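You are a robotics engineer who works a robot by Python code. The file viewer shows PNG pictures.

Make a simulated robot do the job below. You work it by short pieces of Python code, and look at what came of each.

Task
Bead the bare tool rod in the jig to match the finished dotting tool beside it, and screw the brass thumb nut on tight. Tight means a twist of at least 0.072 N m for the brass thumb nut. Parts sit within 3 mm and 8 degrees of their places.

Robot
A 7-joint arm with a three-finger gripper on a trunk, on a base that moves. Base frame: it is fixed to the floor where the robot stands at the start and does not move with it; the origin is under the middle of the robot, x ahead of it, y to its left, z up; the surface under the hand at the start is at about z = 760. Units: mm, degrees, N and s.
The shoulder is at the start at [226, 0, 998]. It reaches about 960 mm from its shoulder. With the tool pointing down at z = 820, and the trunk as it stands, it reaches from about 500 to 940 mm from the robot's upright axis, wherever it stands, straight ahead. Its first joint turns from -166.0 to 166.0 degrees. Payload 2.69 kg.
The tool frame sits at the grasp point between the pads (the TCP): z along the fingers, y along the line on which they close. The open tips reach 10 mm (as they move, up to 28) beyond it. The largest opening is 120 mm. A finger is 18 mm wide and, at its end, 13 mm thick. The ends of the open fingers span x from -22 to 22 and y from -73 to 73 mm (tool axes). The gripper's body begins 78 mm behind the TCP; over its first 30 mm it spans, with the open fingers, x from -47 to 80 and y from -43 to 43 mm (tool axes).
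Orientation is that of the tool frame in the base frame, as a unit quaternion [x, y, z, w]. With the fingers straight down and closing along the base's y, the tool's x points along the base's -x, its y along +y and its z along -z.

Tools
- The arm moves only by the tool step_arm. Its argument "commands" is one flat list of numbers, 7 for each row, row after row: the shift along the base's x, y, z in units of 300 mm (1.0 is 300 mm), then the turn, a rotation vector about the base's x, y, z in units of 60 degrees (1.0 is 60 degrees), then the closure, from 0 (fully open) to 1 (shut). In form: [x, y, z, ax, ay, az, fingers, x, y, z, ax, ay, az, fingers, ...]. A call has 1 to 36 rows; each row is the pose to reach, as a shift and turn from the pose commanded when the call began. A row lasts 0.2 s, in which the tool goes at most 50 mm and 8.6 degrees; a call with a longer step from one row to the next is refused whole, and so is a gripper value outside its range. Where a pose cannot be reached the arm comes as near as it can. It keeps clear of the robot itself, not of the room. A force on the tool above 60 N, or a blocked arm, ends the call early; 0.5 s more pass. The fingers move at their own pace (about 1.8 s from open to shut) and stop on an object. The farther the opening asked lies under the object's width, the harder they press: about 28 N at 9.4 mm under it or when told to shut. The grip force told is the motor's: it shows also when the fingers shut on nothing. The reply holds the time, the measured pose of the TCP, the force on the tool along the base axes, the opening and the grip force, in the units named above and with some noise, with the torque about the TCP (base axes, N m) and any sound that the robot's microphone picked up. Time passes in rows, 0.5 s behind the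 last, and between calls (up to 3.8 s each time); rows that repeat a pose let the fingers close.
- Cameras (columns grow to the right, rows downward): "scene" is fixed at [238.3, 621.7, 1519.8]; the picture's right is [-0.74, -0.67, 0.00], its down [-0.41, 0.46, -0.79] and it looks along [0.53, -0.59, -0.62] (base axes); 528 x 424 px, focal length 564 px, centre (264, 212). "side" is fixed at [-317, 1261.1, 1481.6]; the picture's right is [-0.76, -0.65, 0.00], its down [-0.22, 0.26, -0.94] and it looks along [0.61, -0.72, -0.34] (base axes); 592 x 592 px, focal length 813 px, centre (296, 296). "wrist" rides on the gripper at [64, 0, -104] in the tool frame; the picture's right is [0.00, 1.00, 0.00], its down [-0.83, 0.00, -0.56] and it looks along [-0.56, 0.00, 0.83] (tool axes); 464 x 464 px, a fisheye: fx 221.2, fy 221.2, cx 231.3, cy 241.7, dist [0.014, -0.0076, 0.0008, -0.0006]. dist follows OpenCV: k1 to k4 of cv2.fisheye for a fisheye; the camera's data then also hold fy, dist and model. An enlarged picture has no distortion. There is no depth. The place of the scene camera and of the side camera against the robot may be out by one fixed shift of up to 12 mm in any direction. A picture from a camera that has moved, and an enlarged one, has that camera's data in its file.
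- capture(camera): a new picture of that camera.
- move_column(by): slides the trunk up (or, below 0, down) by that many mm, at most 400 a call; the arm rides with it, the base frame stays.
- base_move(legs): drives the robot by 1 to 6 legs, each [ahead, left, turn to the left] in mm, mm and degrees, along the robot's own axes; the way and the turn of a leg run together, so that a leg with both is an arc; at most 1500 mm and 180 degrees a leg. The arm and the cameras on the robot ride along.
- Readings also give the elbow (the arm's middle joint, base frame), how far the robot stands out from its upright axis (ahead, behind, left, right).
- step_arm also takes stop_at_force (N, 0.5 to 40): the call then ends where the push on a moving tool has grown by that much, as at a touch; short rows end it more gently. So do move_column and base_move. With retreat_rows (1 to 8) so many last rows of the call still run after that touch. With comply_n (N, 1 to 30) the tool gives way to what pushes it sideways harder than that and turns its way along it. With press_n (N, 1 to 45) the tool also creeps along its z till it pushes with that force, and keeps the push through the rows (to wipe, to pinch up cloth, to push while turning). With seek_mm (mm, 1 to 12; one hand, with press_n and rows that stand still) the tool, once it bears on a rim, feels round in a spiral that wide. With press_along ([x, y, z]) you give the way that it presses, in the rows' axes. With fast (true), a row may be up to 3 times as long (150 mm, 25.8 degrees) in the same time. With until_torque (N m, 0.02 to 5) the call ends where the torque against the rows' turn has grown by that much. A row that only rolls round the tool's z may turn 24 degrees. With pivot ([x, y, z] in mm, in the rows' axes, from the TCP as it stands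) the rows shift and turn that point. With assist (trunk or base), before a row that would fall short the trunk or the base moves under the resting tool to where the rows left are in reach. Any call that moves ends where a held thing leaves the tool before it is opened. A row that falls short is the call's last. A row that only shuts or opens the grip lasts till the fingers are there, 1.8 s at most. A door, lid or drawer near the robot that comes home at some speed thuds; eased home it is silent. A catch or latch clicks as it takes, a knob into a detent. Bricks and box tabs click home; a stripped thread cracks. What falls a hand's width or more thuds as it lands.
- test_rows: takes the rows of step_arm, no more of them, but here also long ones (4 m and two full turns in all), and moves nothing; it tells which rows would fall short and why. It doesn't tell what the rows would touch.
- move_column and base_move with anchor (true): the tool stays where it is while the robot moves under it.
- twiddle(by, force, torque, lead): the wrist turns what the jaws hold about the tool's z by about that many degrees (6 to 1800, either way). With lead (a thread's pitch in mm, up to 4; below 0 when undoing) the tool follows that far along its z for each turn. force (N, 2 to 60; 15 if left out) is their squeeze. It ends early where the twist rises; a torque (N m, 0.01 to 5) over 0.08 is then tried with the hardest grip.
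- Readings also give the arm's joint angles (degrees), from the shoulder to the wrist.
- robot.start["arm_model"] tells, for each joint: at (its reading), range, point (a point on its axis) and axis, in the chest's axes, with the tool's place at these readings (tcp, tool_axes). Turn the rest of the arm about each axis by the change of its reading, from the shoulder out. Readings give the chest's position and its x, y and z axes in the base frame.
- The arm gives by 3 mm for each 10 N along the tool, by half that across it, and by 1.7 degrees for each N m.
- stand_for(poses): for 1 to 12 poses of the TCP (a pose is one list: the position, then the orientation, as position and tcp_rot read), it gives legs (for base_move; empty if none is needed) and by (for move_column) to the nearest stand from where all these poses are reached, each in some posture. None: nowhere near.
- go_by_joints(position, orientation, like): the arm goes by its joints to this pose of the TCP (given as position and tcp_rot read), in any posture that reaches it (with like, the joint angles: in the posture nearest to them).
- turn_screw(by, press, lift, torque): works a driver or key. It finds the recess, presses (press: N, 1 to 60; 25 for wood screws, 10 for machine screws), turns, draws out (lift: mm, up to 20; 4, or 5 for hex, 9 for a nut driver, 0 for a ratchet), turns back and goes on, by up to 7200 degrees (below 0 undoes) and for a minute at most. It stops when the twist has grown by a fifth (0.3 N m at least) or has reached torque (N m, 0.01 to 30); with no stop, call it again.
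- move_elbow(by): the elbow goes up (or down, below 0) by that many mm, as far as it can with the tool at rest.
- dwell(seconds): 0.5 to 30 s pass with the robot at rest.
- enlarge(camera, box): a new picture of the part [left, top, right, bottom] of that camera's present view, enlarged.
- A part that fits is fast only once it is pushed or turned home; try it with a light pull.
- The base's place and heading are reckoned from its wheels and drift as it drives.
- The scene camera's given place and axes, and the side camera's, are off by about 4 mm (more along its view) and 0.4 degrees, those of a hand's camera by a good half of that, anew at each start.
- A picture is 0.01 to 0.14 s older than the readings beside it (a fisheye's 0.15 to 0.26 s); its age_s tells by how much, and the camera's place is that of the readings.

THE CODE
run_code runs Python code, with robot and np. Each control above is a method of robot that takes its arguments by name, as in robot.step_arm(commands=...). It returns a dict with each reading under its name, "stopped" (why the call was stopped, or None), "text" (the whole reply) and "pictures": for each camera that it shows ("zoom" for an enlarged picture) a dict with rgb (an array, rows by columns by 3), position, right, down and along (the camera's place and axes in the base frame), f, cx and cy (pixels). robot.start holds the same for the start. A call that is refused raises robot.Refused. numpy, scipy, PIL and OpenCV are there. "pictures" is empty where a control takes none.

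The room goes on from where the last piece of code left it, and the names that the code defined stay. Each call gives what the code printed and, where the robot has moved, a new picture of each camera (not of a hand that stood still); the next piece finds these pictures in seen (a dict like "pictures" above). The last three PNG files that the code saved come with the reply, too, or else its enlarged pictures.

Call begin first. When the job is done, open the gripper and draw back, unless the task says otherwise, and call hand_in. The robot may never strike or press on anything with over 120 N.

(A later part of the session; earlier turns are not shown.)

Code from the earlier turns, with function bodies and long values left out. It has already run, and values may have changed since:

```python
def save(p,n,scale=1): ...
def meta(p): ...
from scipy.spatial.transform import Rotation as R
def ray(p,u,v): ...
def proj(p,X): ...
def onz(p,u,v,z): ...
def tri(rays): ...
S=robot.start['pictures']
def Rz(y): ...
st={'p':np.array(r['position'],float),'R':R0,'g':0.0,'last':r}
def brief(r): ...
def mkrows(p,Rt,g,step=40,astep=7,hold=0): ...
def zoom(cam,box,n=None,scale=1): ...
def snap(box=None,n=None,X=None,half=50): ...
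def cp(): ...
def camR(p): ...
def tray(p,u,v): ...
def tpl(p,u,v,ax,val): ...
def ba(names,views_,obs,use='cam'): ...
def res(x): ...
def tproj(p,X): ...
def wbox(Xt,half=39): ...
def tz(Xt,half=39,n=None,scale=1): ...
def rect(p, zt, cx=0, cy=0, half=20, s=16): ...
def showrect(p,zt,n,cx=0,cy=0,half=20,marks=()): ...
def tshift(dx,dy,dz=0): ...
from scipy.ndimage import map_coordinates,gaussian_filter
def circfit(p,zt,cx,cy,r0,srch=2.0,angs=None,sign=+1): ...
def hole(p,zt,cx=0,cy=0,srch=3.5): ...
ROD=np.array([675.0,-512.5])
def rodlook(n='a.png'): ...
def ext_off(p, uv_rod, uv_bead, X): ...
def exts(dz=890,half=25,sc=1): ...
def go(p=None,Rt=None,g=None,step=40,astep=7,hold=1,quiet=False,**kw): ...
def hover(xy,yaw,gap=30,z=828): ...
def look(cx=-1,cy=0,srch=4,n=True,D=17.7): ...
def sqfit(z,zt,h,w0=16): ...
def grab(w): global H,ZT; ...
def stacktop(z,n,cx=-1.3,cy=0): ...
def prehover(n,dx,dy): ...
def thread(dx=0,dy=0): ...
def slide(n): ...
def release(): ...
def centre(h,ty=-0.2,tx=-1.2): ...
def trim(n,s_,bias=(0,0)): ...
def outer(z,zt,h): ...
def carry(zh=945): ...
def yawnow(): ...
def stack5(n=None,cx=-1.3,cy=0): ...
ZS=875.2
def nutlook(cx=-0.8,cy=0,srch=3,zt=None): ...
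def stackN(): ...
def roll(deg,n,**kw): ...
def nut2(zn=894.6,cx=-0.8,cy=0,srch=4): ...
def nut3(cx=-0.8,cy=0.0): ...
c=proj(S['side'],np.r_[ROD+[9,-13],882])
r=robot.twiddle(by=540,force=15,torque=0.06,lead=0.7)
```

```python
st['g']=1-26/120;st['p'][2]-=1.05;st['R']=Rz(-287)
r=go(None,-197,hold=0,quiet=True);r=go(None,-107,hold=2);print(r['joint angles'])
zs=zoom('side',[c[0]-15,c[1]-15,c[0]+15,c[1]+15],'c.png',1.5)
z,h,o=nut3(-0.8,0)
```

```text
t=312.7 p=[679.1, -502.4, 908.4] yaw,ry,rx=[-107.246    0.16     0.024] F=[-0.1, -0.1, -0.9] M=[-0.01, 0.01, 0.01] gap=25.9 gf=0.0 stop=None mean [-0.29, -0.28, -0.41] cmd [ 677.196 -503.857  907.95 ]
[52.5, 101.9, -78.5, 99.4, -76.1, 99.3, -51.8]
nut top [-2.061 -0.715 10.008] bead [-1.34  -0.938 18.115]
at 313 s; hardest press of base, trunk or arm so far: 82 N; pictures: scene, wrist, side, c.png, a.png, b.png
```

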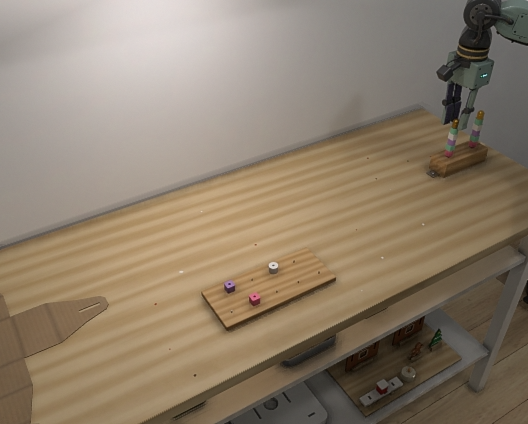

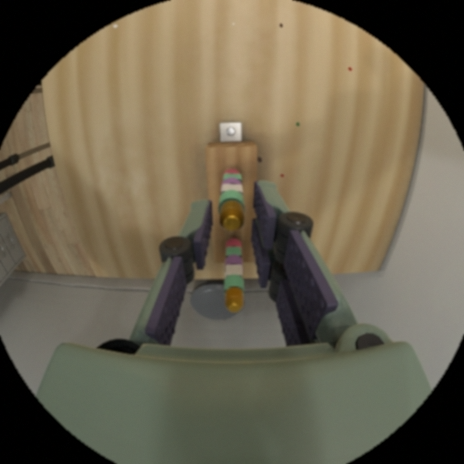

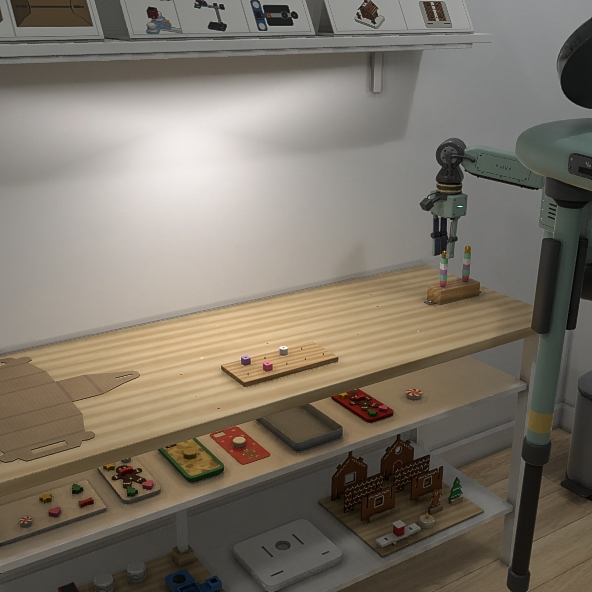

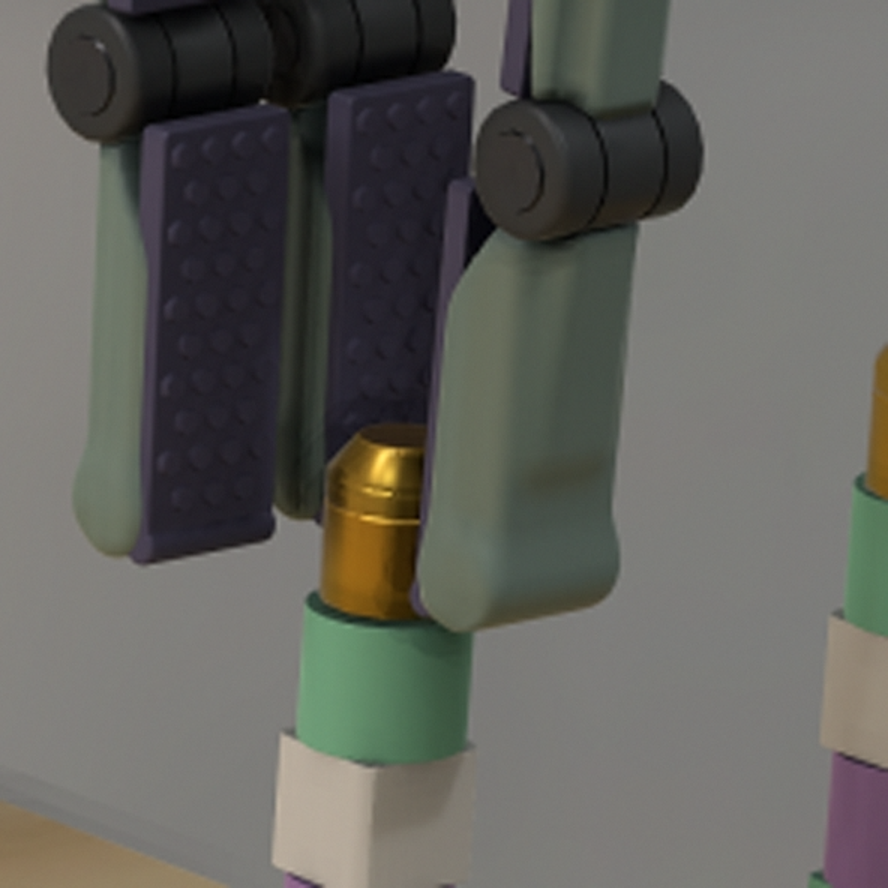

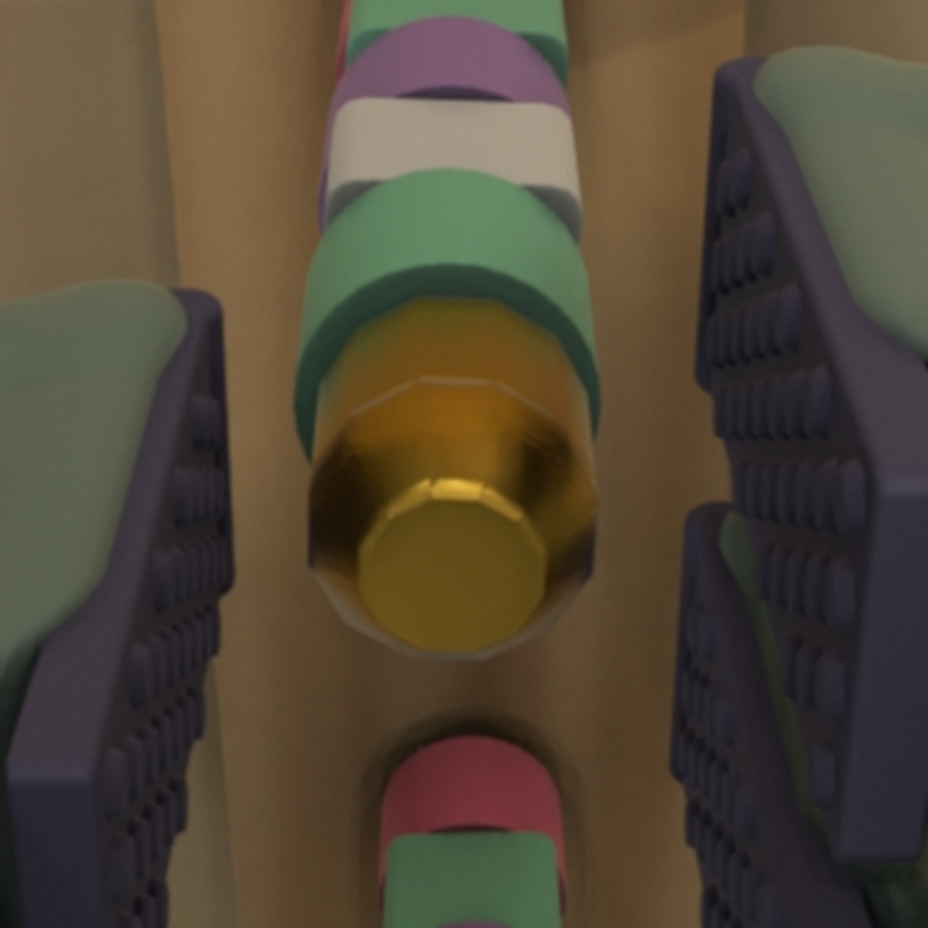

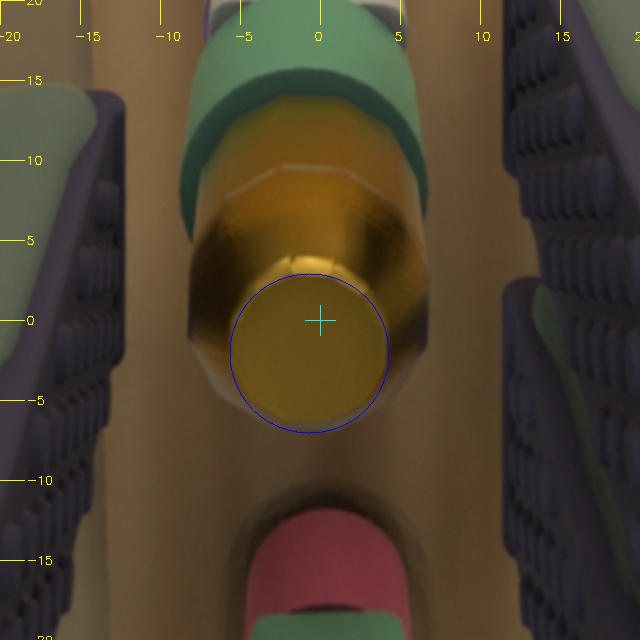

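```python
r=go(tshift(-0.4,-0.4,0.5),hold=2)
z,h,o=nut3(-0.8,0)
r=robot.twiddle(by=540,force=15,torque=0.10,lead=0.7);print(r['text']);st['last']=r
zs=zoom('side',[c[0]-15,c[1]-10,c[0]+15,c[1]+20],'c.png',1.5)
z=tz([0,0,22],n='a.png',scale=2)
```

```text
t=313.4 p=[678.4, -503.1, 908.4] yaw,ry,rx=[-107.246    0.253   -0.044] F=[0.3, -0.5, -0.2] M=[-0.01, -0.02, 0.02] gap=25.9 gf=0.0 stop=None mean [-0.02, 0.42, -0.33] cmd [ 676.697 -504.123  908.45 ]
nut top [-1.659 -0.237 10.038] bead [-0.885 -0.469 18.185]
clock: 339.8
position: [678.4, -503.0, 907.4]
tcp_rot: [-0.594, 0.805, 0.004, 0.0]
force: [0.1, -0.4, -0.1]
mean force: [-0.06, 0.17, 0.2]
moment: [-0.01, -0.02, -0.04]
finger_gap: 23.4
gripper_force: 0.1
joint angles: [53.6, 122.9, -96.3, 99.2, -57.7, 79.9, 119.7]
elbow: [327.5, -552.4, 1190.0]
trunk travel left (down, up): [-574.0, 39.0]
robot x, y, heading: [49.7, -149.3, -28.4]
stands out: [776.0, 306.0, 306.0, 306.0]
chest position: [157.0, -208.8, 997.1]
chest axes: [[0.881, -0.4731, 0.0], [0.4731, 0.881, 0.0], [0.0, 0.0, 1.0]]
hardest press of base, trunk or arm so far: 82 N
stops so far: 1
fingers rolled: 540.0
strokes: 4
at 340 s; hardest press of base, trunk or arm so far: 82 N; pictures: scene, wrist, side, b.png, c.png, a.png
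```

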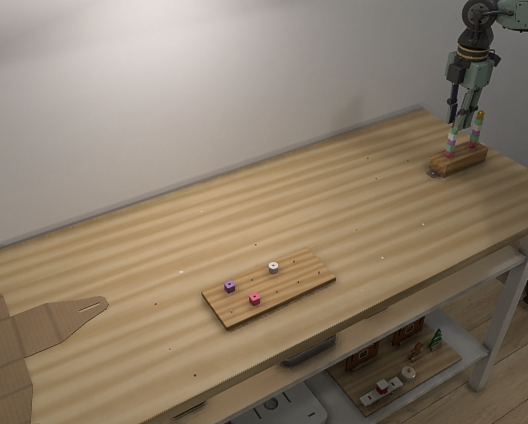

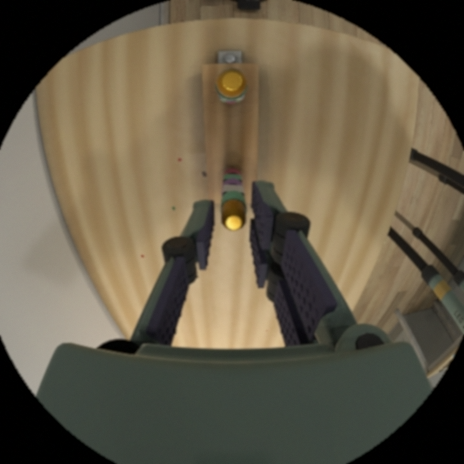

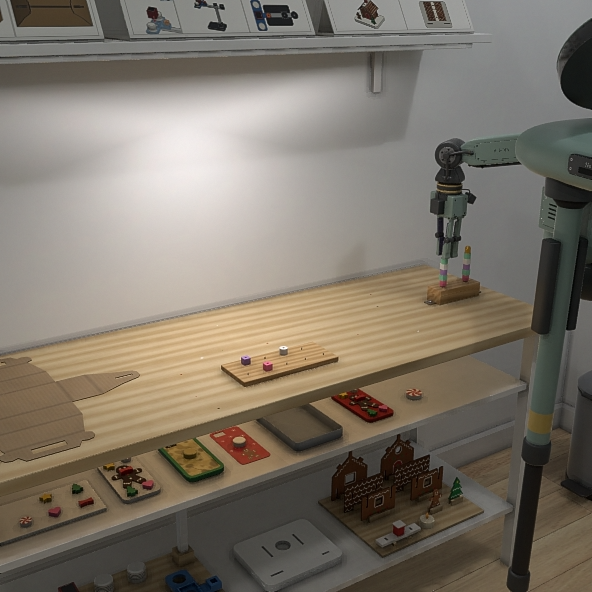

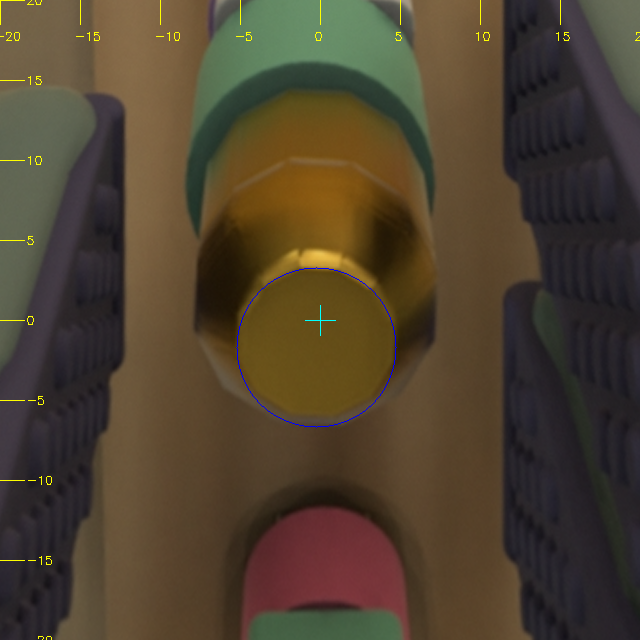

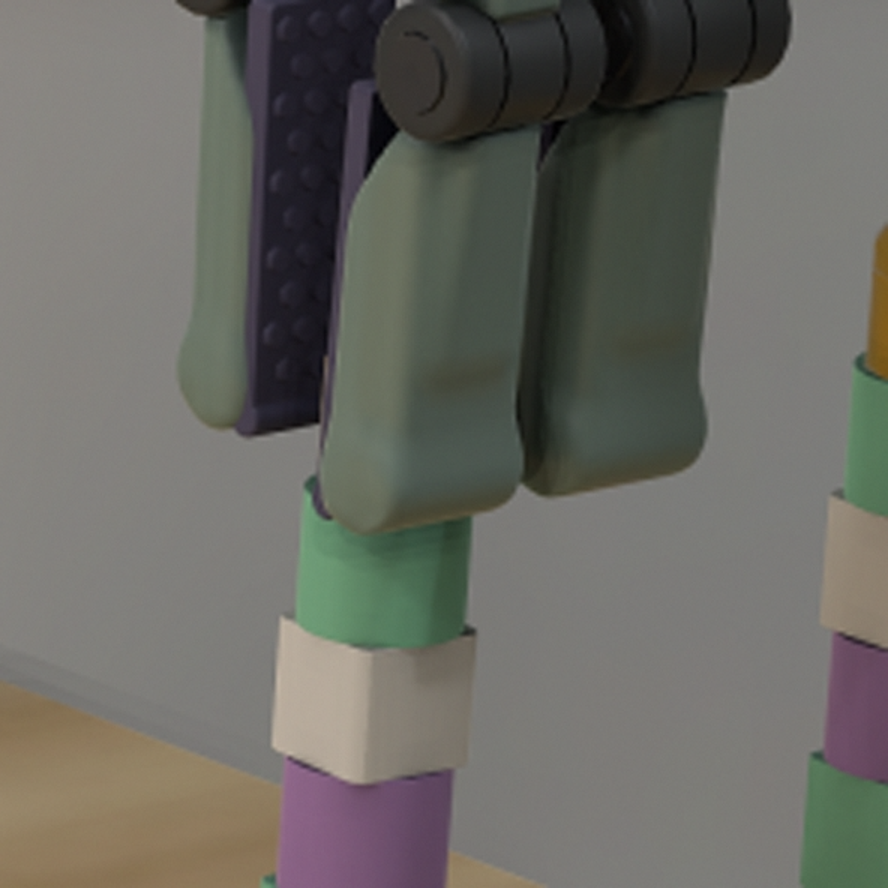

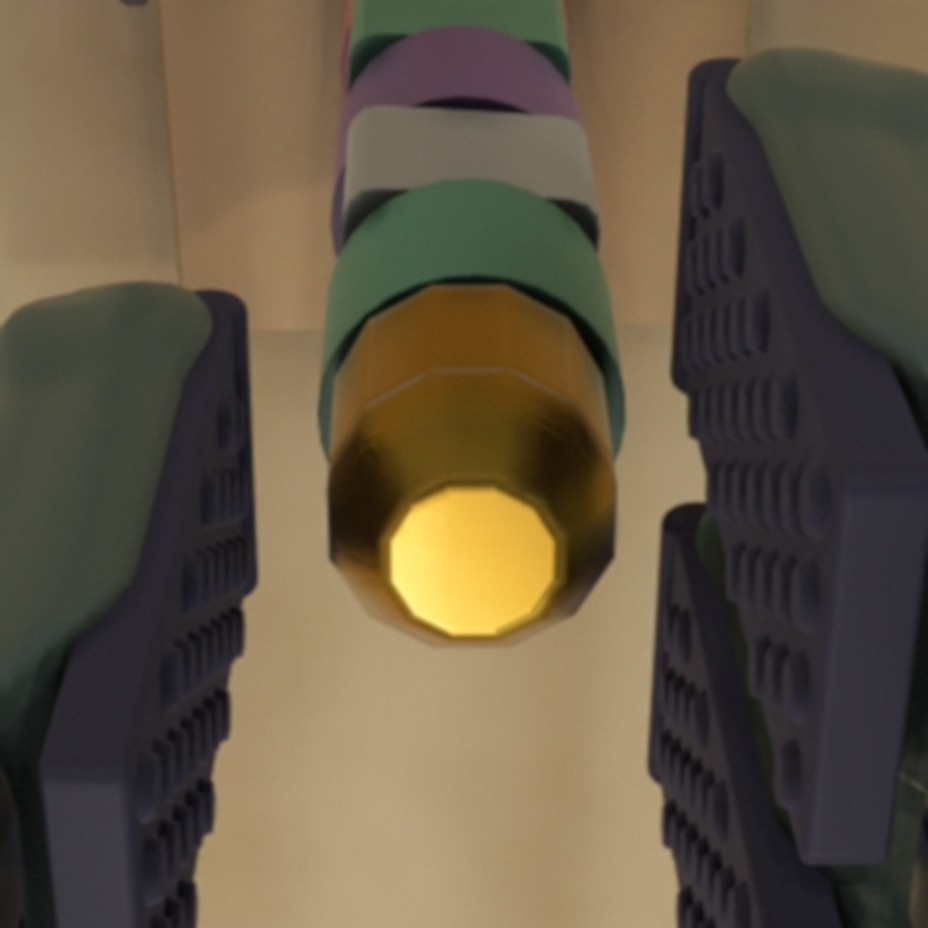

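```python
st['g']=1-27/120;st['p'][2]-=1.05;st['R']=Rz(-287)
r=go(None,-197,hold=0,quiet=True);r=go(None,-107,hold=2);print(r['joint angles'])
zs=zoom('side',[c[0]-15,c[1]-15,c[0]+15,c[1]+15],'c.png',1.5)
z,h,o=nut3(-0.8,0)
```

```text
t=345.9 p=[680.1, -503.7, 906.9] yaw,ry,rx=[-106.994   -0.044   -0.252] F=[0.6, -0.3, -0.3] M=[0.01, 0.02, 0.03] gap=27.2 gf=0.2 stop=None mean [-0.26, 0.15, -0.19] cmd [ 676.697 -504.123  907.4  ]
[52.8, 102.0, -78.7, 99.8, -76.3, 98.8, -51.9]
nut top [-0.346 -0.898 10.007] bead [-0.417 -1.134 18.239]
at 346 s; hardest press of base, trunk or arm so far: 82 N; pictures: scene, wrist, side, c.png, a.png, b.png
```

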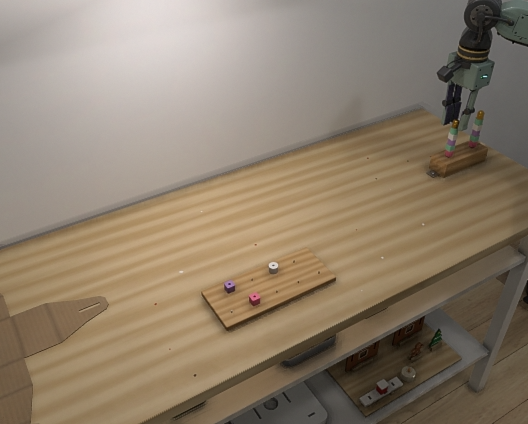

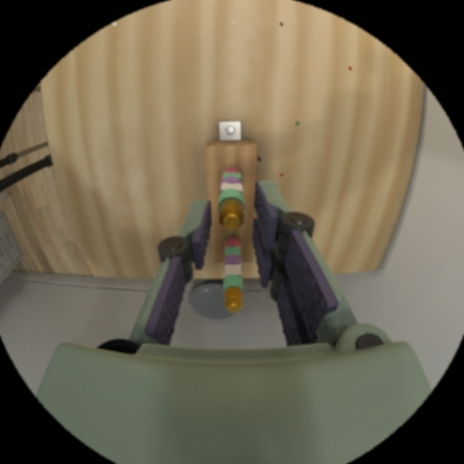

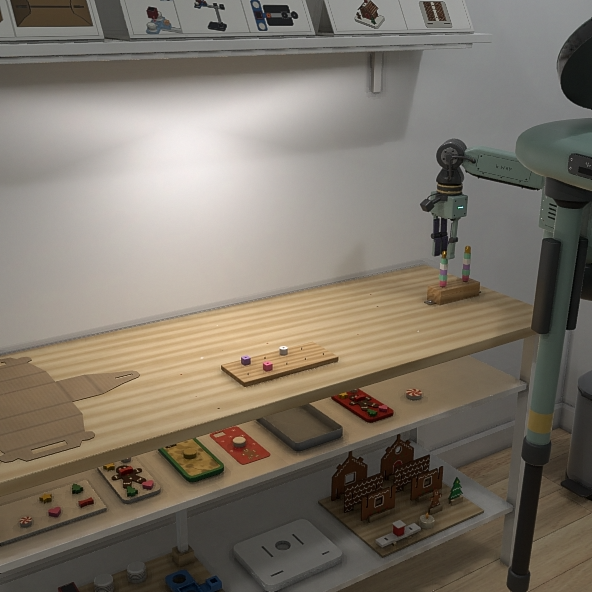

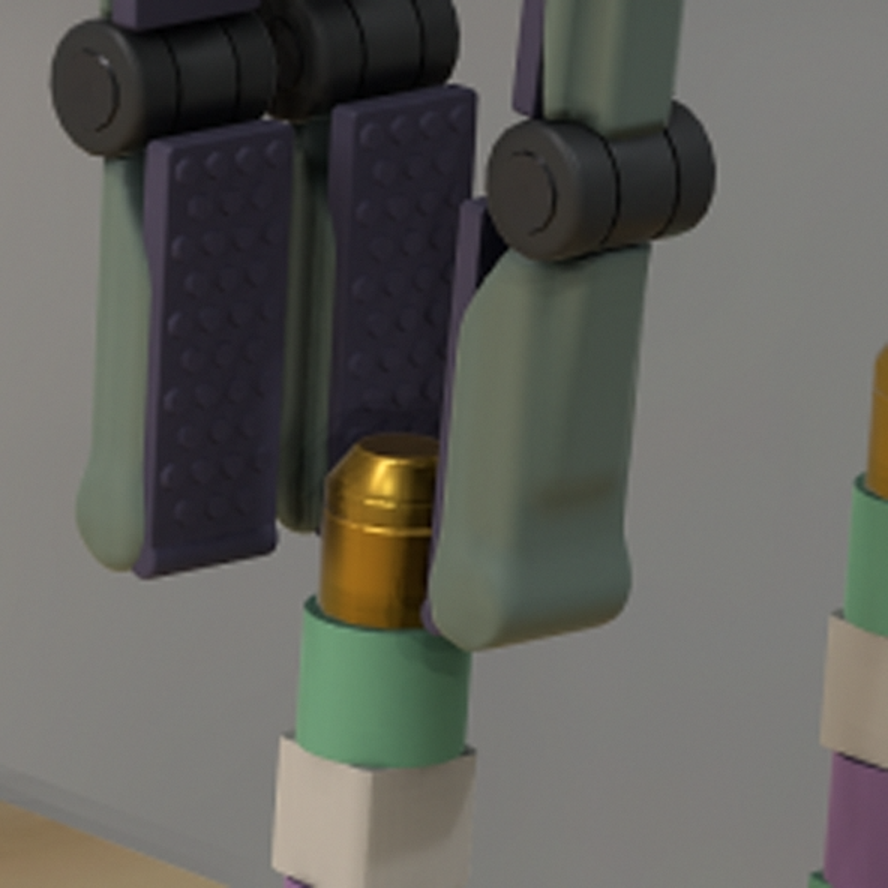

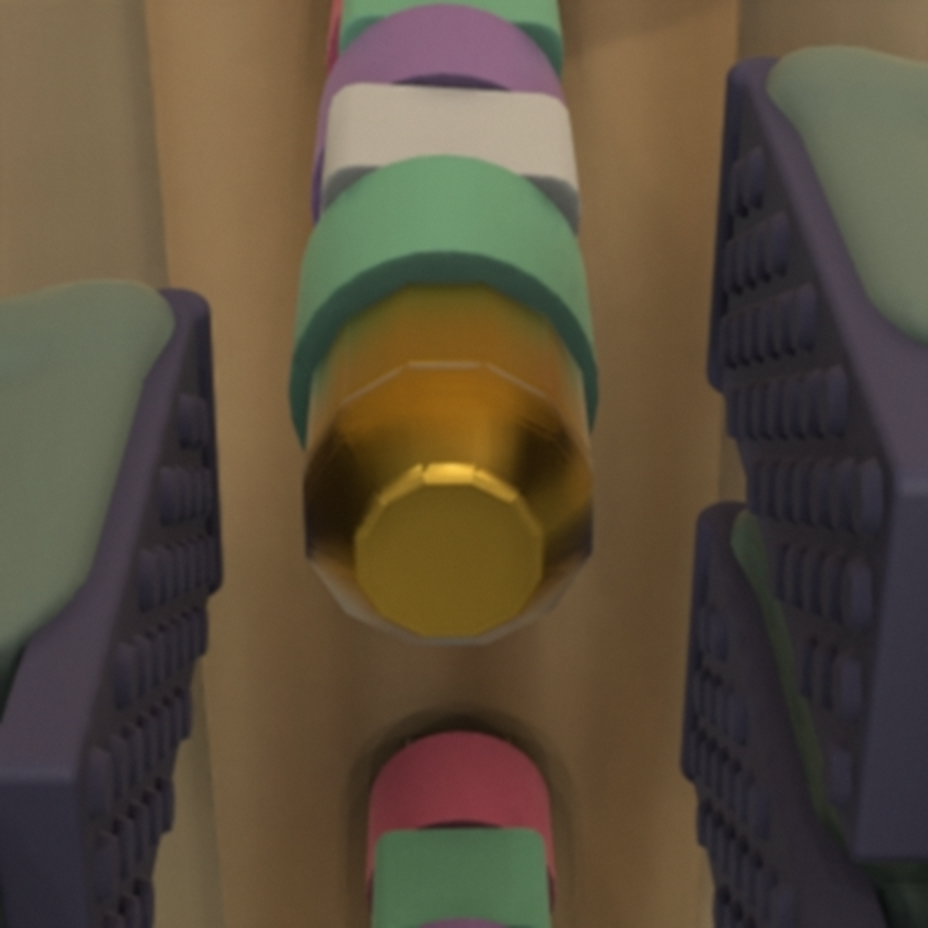

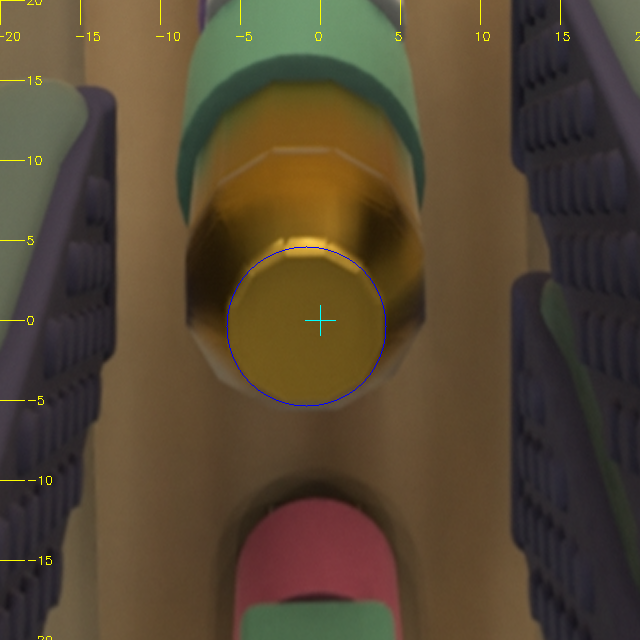

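```python
r=go(tshift(0,-0.5,0.7),hold=2)
z,h,o=nut3(-0.8,0)
r=robot.twiddle(by=240,force=15,torque=0.10,lead=0.7);print(r['text']);st['last']=r
zs=zoom('side',[c[0]-15,c[1]-15,c[0]+15,c[1]+15],'c.png',1.5)
z=tz([0,0,22],n='a.png',scale=2)
```

```text
t=346.8 p=[677.6, -504.1, 908.1] yaw,ry,rx=[-107.246   -0.204   -0.277] F=[-0.6, 1.1, -0.4] M=[-0.02, 0.01, -0.04] gap=27.2 gf=0.0 stop=None mean [-0.18, -0.15, 0.36] cmd [ 676.219 -503.976  908.1  ]
nut top [-0.129  0.539  9.916] bead [ 0.308  0.304 18.238]
clock: 368.1
position: [677.8, -504.2, 907.6]
tcp_rot: [0.981, 0.196, 0.0, 0.0]
force: [0.2, -0.3, -1.0]
mean force: [0.02, 0.06, -0.05]
moment: [0.06, 0.01, 0.01]
finger_gap: 24.2
gripper_force: 0.0
joint angles: [53.6, 106.5, -82.3, 99.6, -72.4, 94.5, -3.0]
elbow: [327.5, -590.6, 1104.6]
trunk travel left (down, up): [-574.0, 39.0]
robot x, y, heading: [49.7, -149.3, -28.4]
stands out: [787.0, 306.0, 306.0, 328.0]
chest position: [158.5, -208.4, 996.9]
chest axes: [[0.881, -0.4731, 0.0], [0.4731, 0.881, 0.0], [0.0, 0.0, 1.0]]
hardest press of base, trunk or arm so far: 82 N
stops so far: 1
fingers rolled: 218.0
strokes: 4
stopped: the twist at the wrist rose to the torque asked for
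at 368 s; hardest press of base, trunk or arm so far: 82 N; pictures: scene, wrist, side, b.png, c.png, a.png
```

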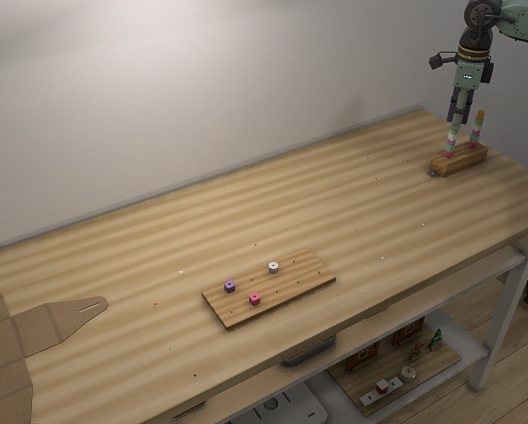

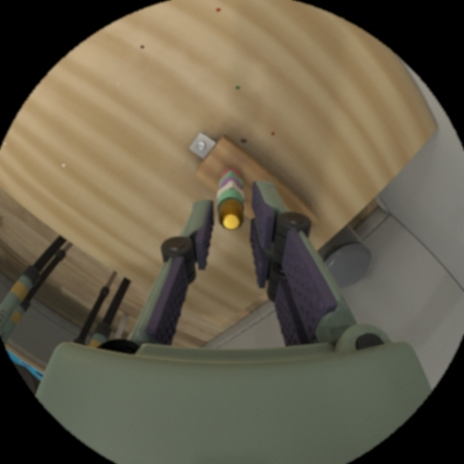

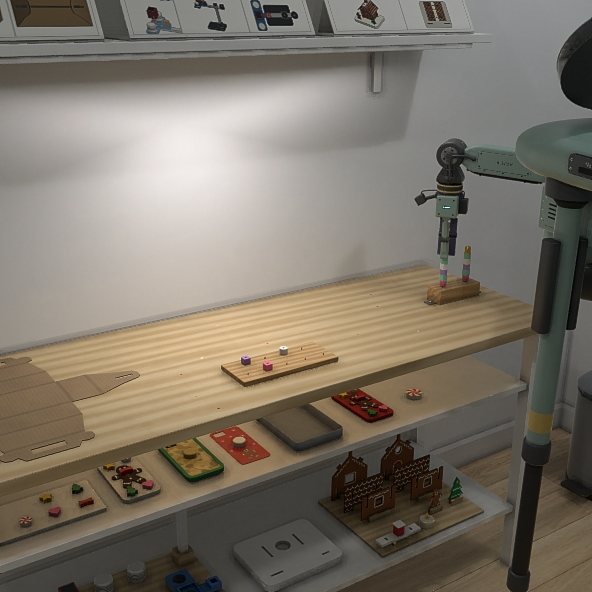

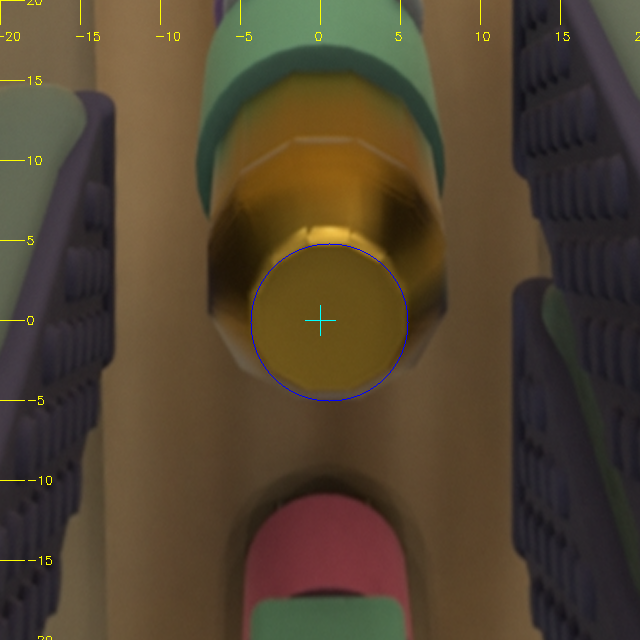

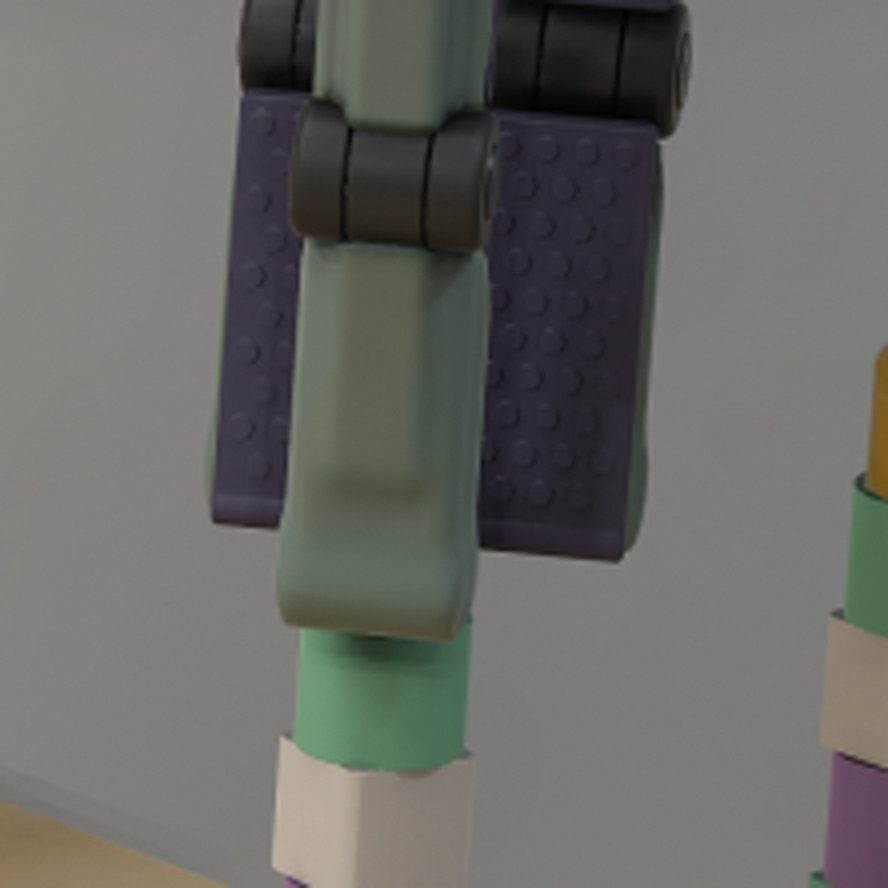

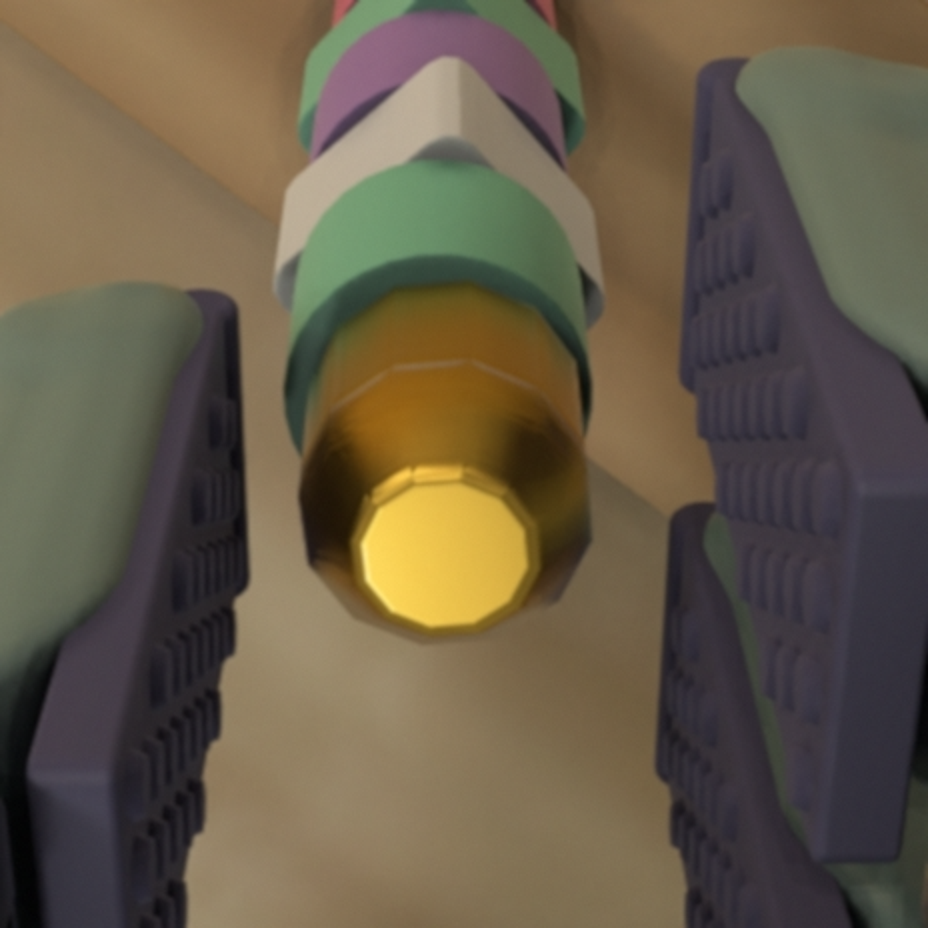

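```python
st['p'][2]-=0.42;st['R']=R.from_quat(r['tcp_rot']);print(yawnow())
r=go(g=1-30/120,hold=1,quiet=True)
r=go(tshift(0,0,50),step=10,hold=1,stop_at_force=4)
r=go(None,-105,hold=1)
r=go(tshift(55,0,0),hold=2)
zs=zoom('side',[425,235,485,295],'a.png',1.5)
zw=tz([-55,0,105],half=39,n='b.png',scale=2)
zc=zoom('scene',[432,105,502,161],'c.png',1.5)
```

```text
-157.4025995800047
t=371.4 p=[677.1, -502.7, 957.4] yaw,ry,rx=[-157.403    0.      -0.   ] F=[0.8, -0.6, -0.5] M=[-0.03, 0.01, -0.01] gap=30.0 gf=0.1 stop=None mean None cmd [ 676.219 -503.976  957.68 ]
t=373.4 p=[676.8, -502.8, 957.5] yaw,ry,rx=[-104.793   -0.042    0.322] F=[0.0, -0.9, -0.9] M=[0.02, 0.02, 0.0] gap=30.2 gf=0.1 stop=None mean None cmd [ 676.219 -503.976  957.68 ]
t=374.3 p=[691.2, -451.0, 957.0] yaw,ry,rx=[-104.863   -0.021    0.161] F=[0.5, 0.0, 0.3] M=[0.01, 0.02, -0.02] gap=30.2 gf=0.0 stop=None mean [-0.11, 0.79, 0.18] cmd [ 690.454 -450.851  957.68 ]
at 374 s; hardest press of base, trunk or arm so far: 82 N; pictures: scene, wrist, side, a.png, b.png, c.png
```

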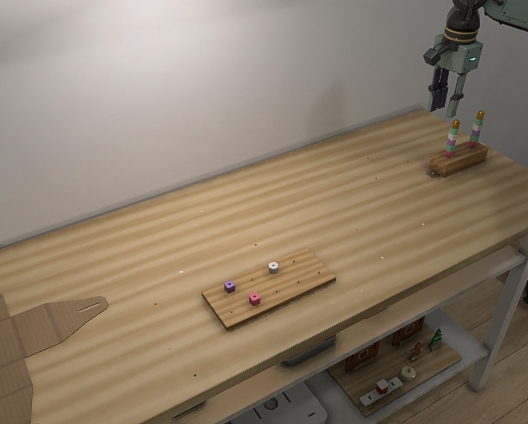

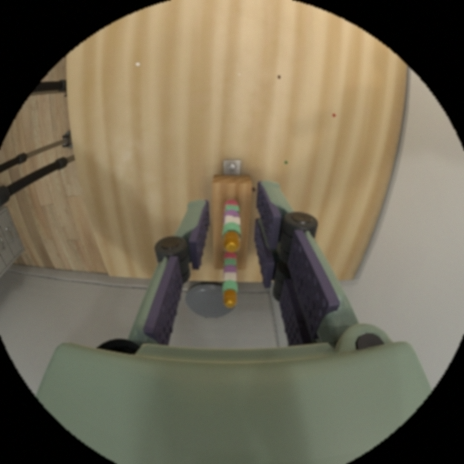

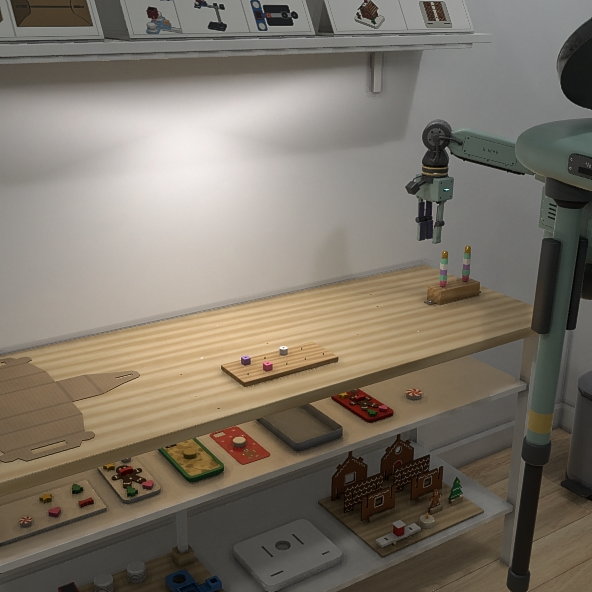

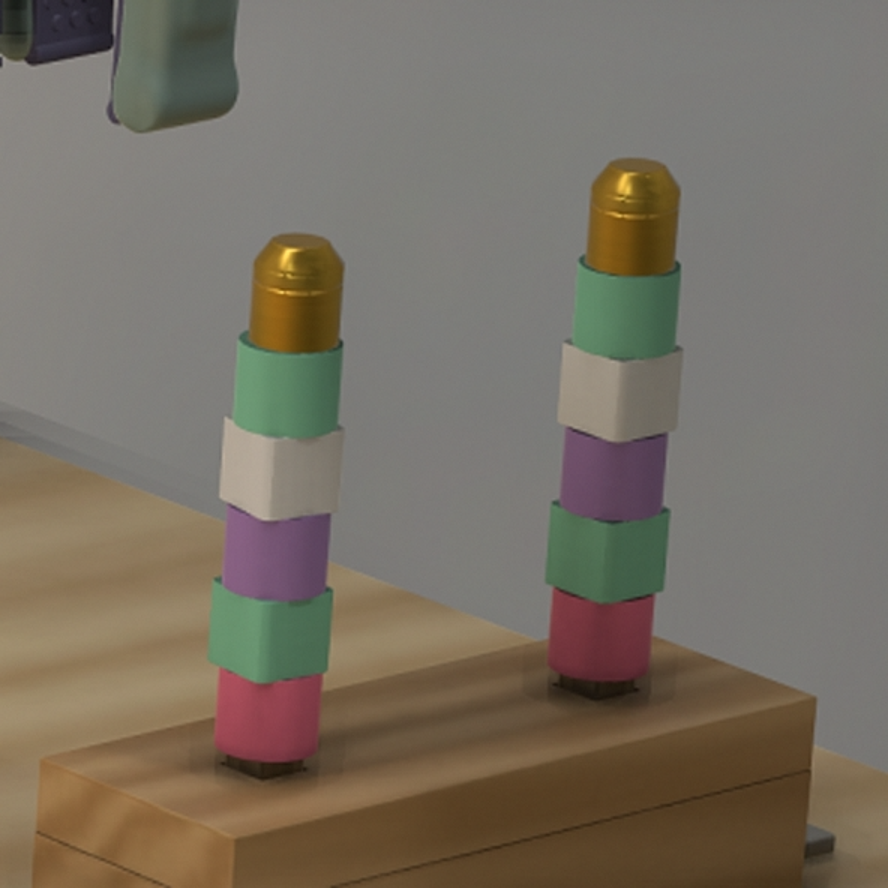

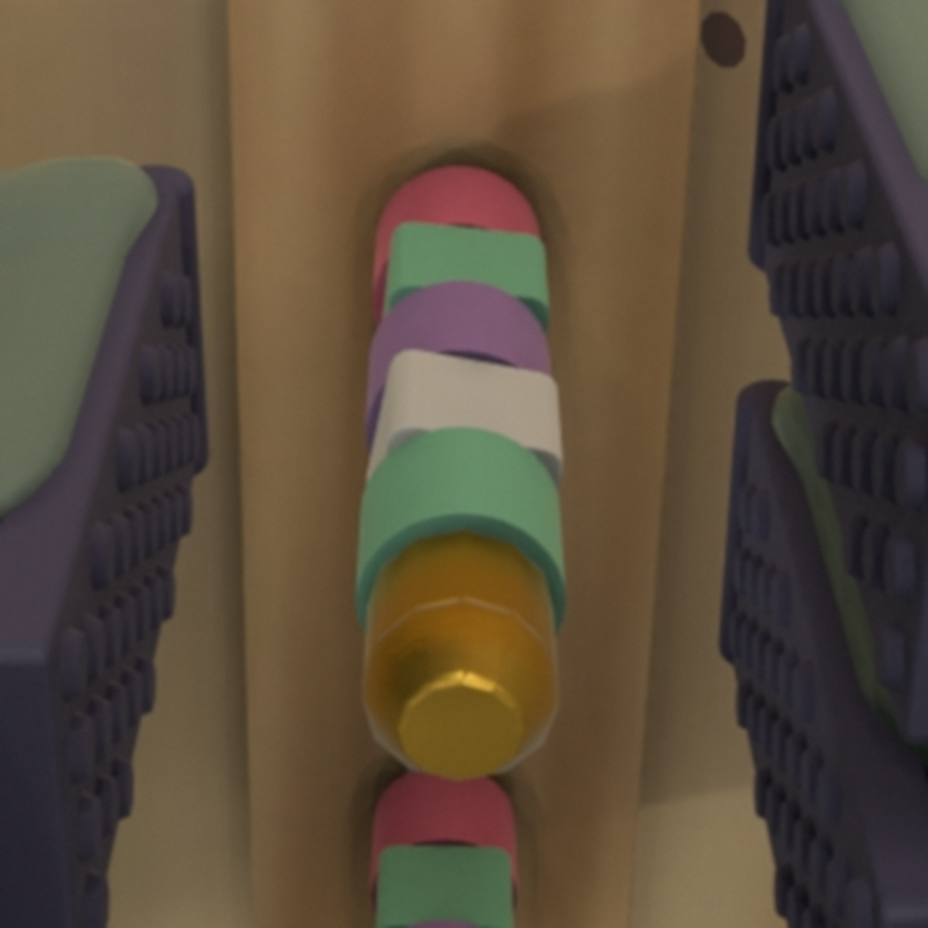

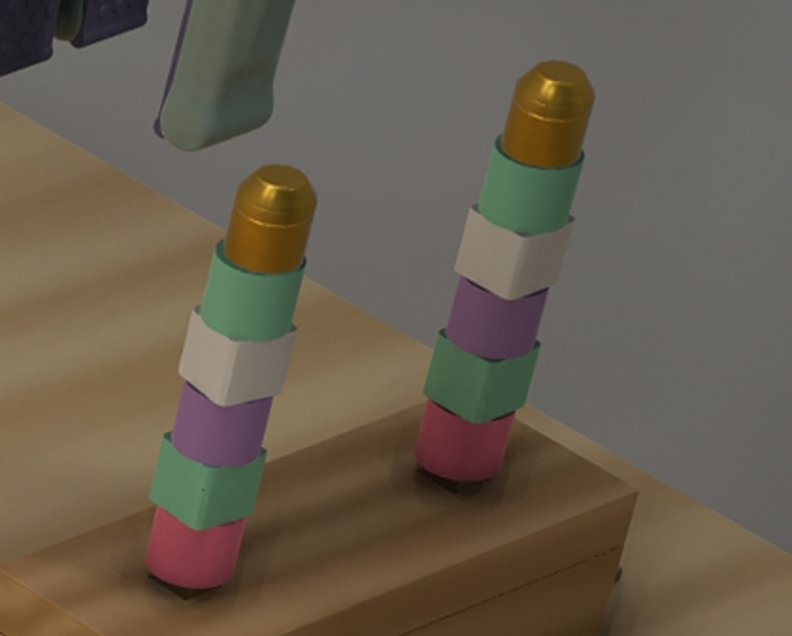

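```python
def edge_angle(z,zw_,xguess,yc=0,span=5.0,srch=2.0):
    # angle (about tool z) of the near lower edge of a cube at height zw_
    zt=st['p'][2]+0.5-zw_;s=16;half=9
    im,X,Y=rect(z,zt,xguess,yc,half,s);L=gaussian_filter(np.log(im.astype(np.float32)+10),(1.5,1.5,0))
    G=np.sqrt(sum(np.gradient(L[...,k],axis=0)**2 for k in range(3)))
    t=np.linspace(-span,span,41);best=[]
    for a in np.arange(-20,20.01,0.25):
        for x0 in np.arange(-srch,srch,0.05):
            x=x0-np.tan(np.radians(a))*t
            best.append((np.sqrt(map_coordinates(G,[(half-x)*s-.5,(half+t)*s-.5],order=1)).mean(),a,x0+xguess))
    return np.array(max(best)[1:])
def ang2(z,p1,p2,zw_):
    a=tpl(z,p1[0]/2,p1[1]/2,2,st['p'][2]+0.5-zw_);b=tpl(z,p2[0]/2,p2[1]/2,2,st['p'][2]+0.5-zw_)
    return np.degrees(np.arctan2(a[0]-b[0],b[1]-a[1])),(a+b)/2
for nme,p1,p2,zw_ in [('white',(408,349),(545,370),844.7),('green',(408,222),(532,233),815),('model green',(392,845),(502,847),815)]:
    a,m=ang2(zw,p1,p2,zw_);print(nme,a,m,edge_angle(zw,zw_,m[0],m[1]))
```

```text
white 9.480532473893962 [-47.445   1.178 113.48 ] [ 11.25  -47.445]
green 5.253935470651953 [-47.311   0.702 143.18 ] [  6.25  -47.211]
model green 1.0907841784017676 [-129.224   -1.496  143.18 ] [   0.5   -128.974]
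at 374 s; hardest press of base, trunk or arm so far: 82 N; pictures: none, as the robot has not moved
```

```python
r=go([676.3,-504.6,950],-95.5,hold=1,quiet=True)
r=go([676.3,-504.6,908],step=8,hold=2,stop_at_force=3);assert not r['stopped']
z,h,o=nut3(0,0)
r=go([676.3,-504.6,876],step=5,hold=2,stop_at_force=3);assert not r['stopped']
def beadfit():
    zs_=st['p'][2]+0.5-(ZS-0.9)
    z=tz([0,0,12],half=45,n='a.png',scale=2)
    o=circfit(z,zs_,0.3,0,9.0,2.0,sign=0,angs=np.arange(-70,71,3));showrect(z,zs_,'b.png',marks=[(o[0],o[1],o[2]/2)]);print('bead',o)
    return z,o
z,o=beadfit()
zs=zoom('side',[c[0]-20,c[1]-12,c[0]+20,c[1]+28],'c.png',1.5)
```

```text
t=377.4 p=[678.1, -503.1, 907.7] yaw,ry,rx=[-95.267  -0.092   0.239] F=[0.1, -0.9, 0.1] M=[0.01, 0.02, 0.01] gap=30.2 gf=0.2 stop=None mean [0.41, -0.2, -0.31] cmd [ 676.3 -504.6  908. ]
nut top [0.515 0.079 9.986] bead [ 0.383  0.251 18.113]
t=379.4 p=[678.4, -505.2, 875.4] yaw,ry,rx=[-95.267  -0.092   0.239] F=[0.3, -0.3, 1.0] M=[-0.01, -0.01, -0.01] gap=30.2 gf=0.2 stop=None mean [-0.1, 0.07, 0.11] cmd [ 676.3 -504.6  876. ]
bead [ 0.364 -0.731 18.398]
at 379 s; hardest press of base, trunk or arm so far: 82 N; pictures: scene, wrist, side, a.png, b.png, c.png
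```

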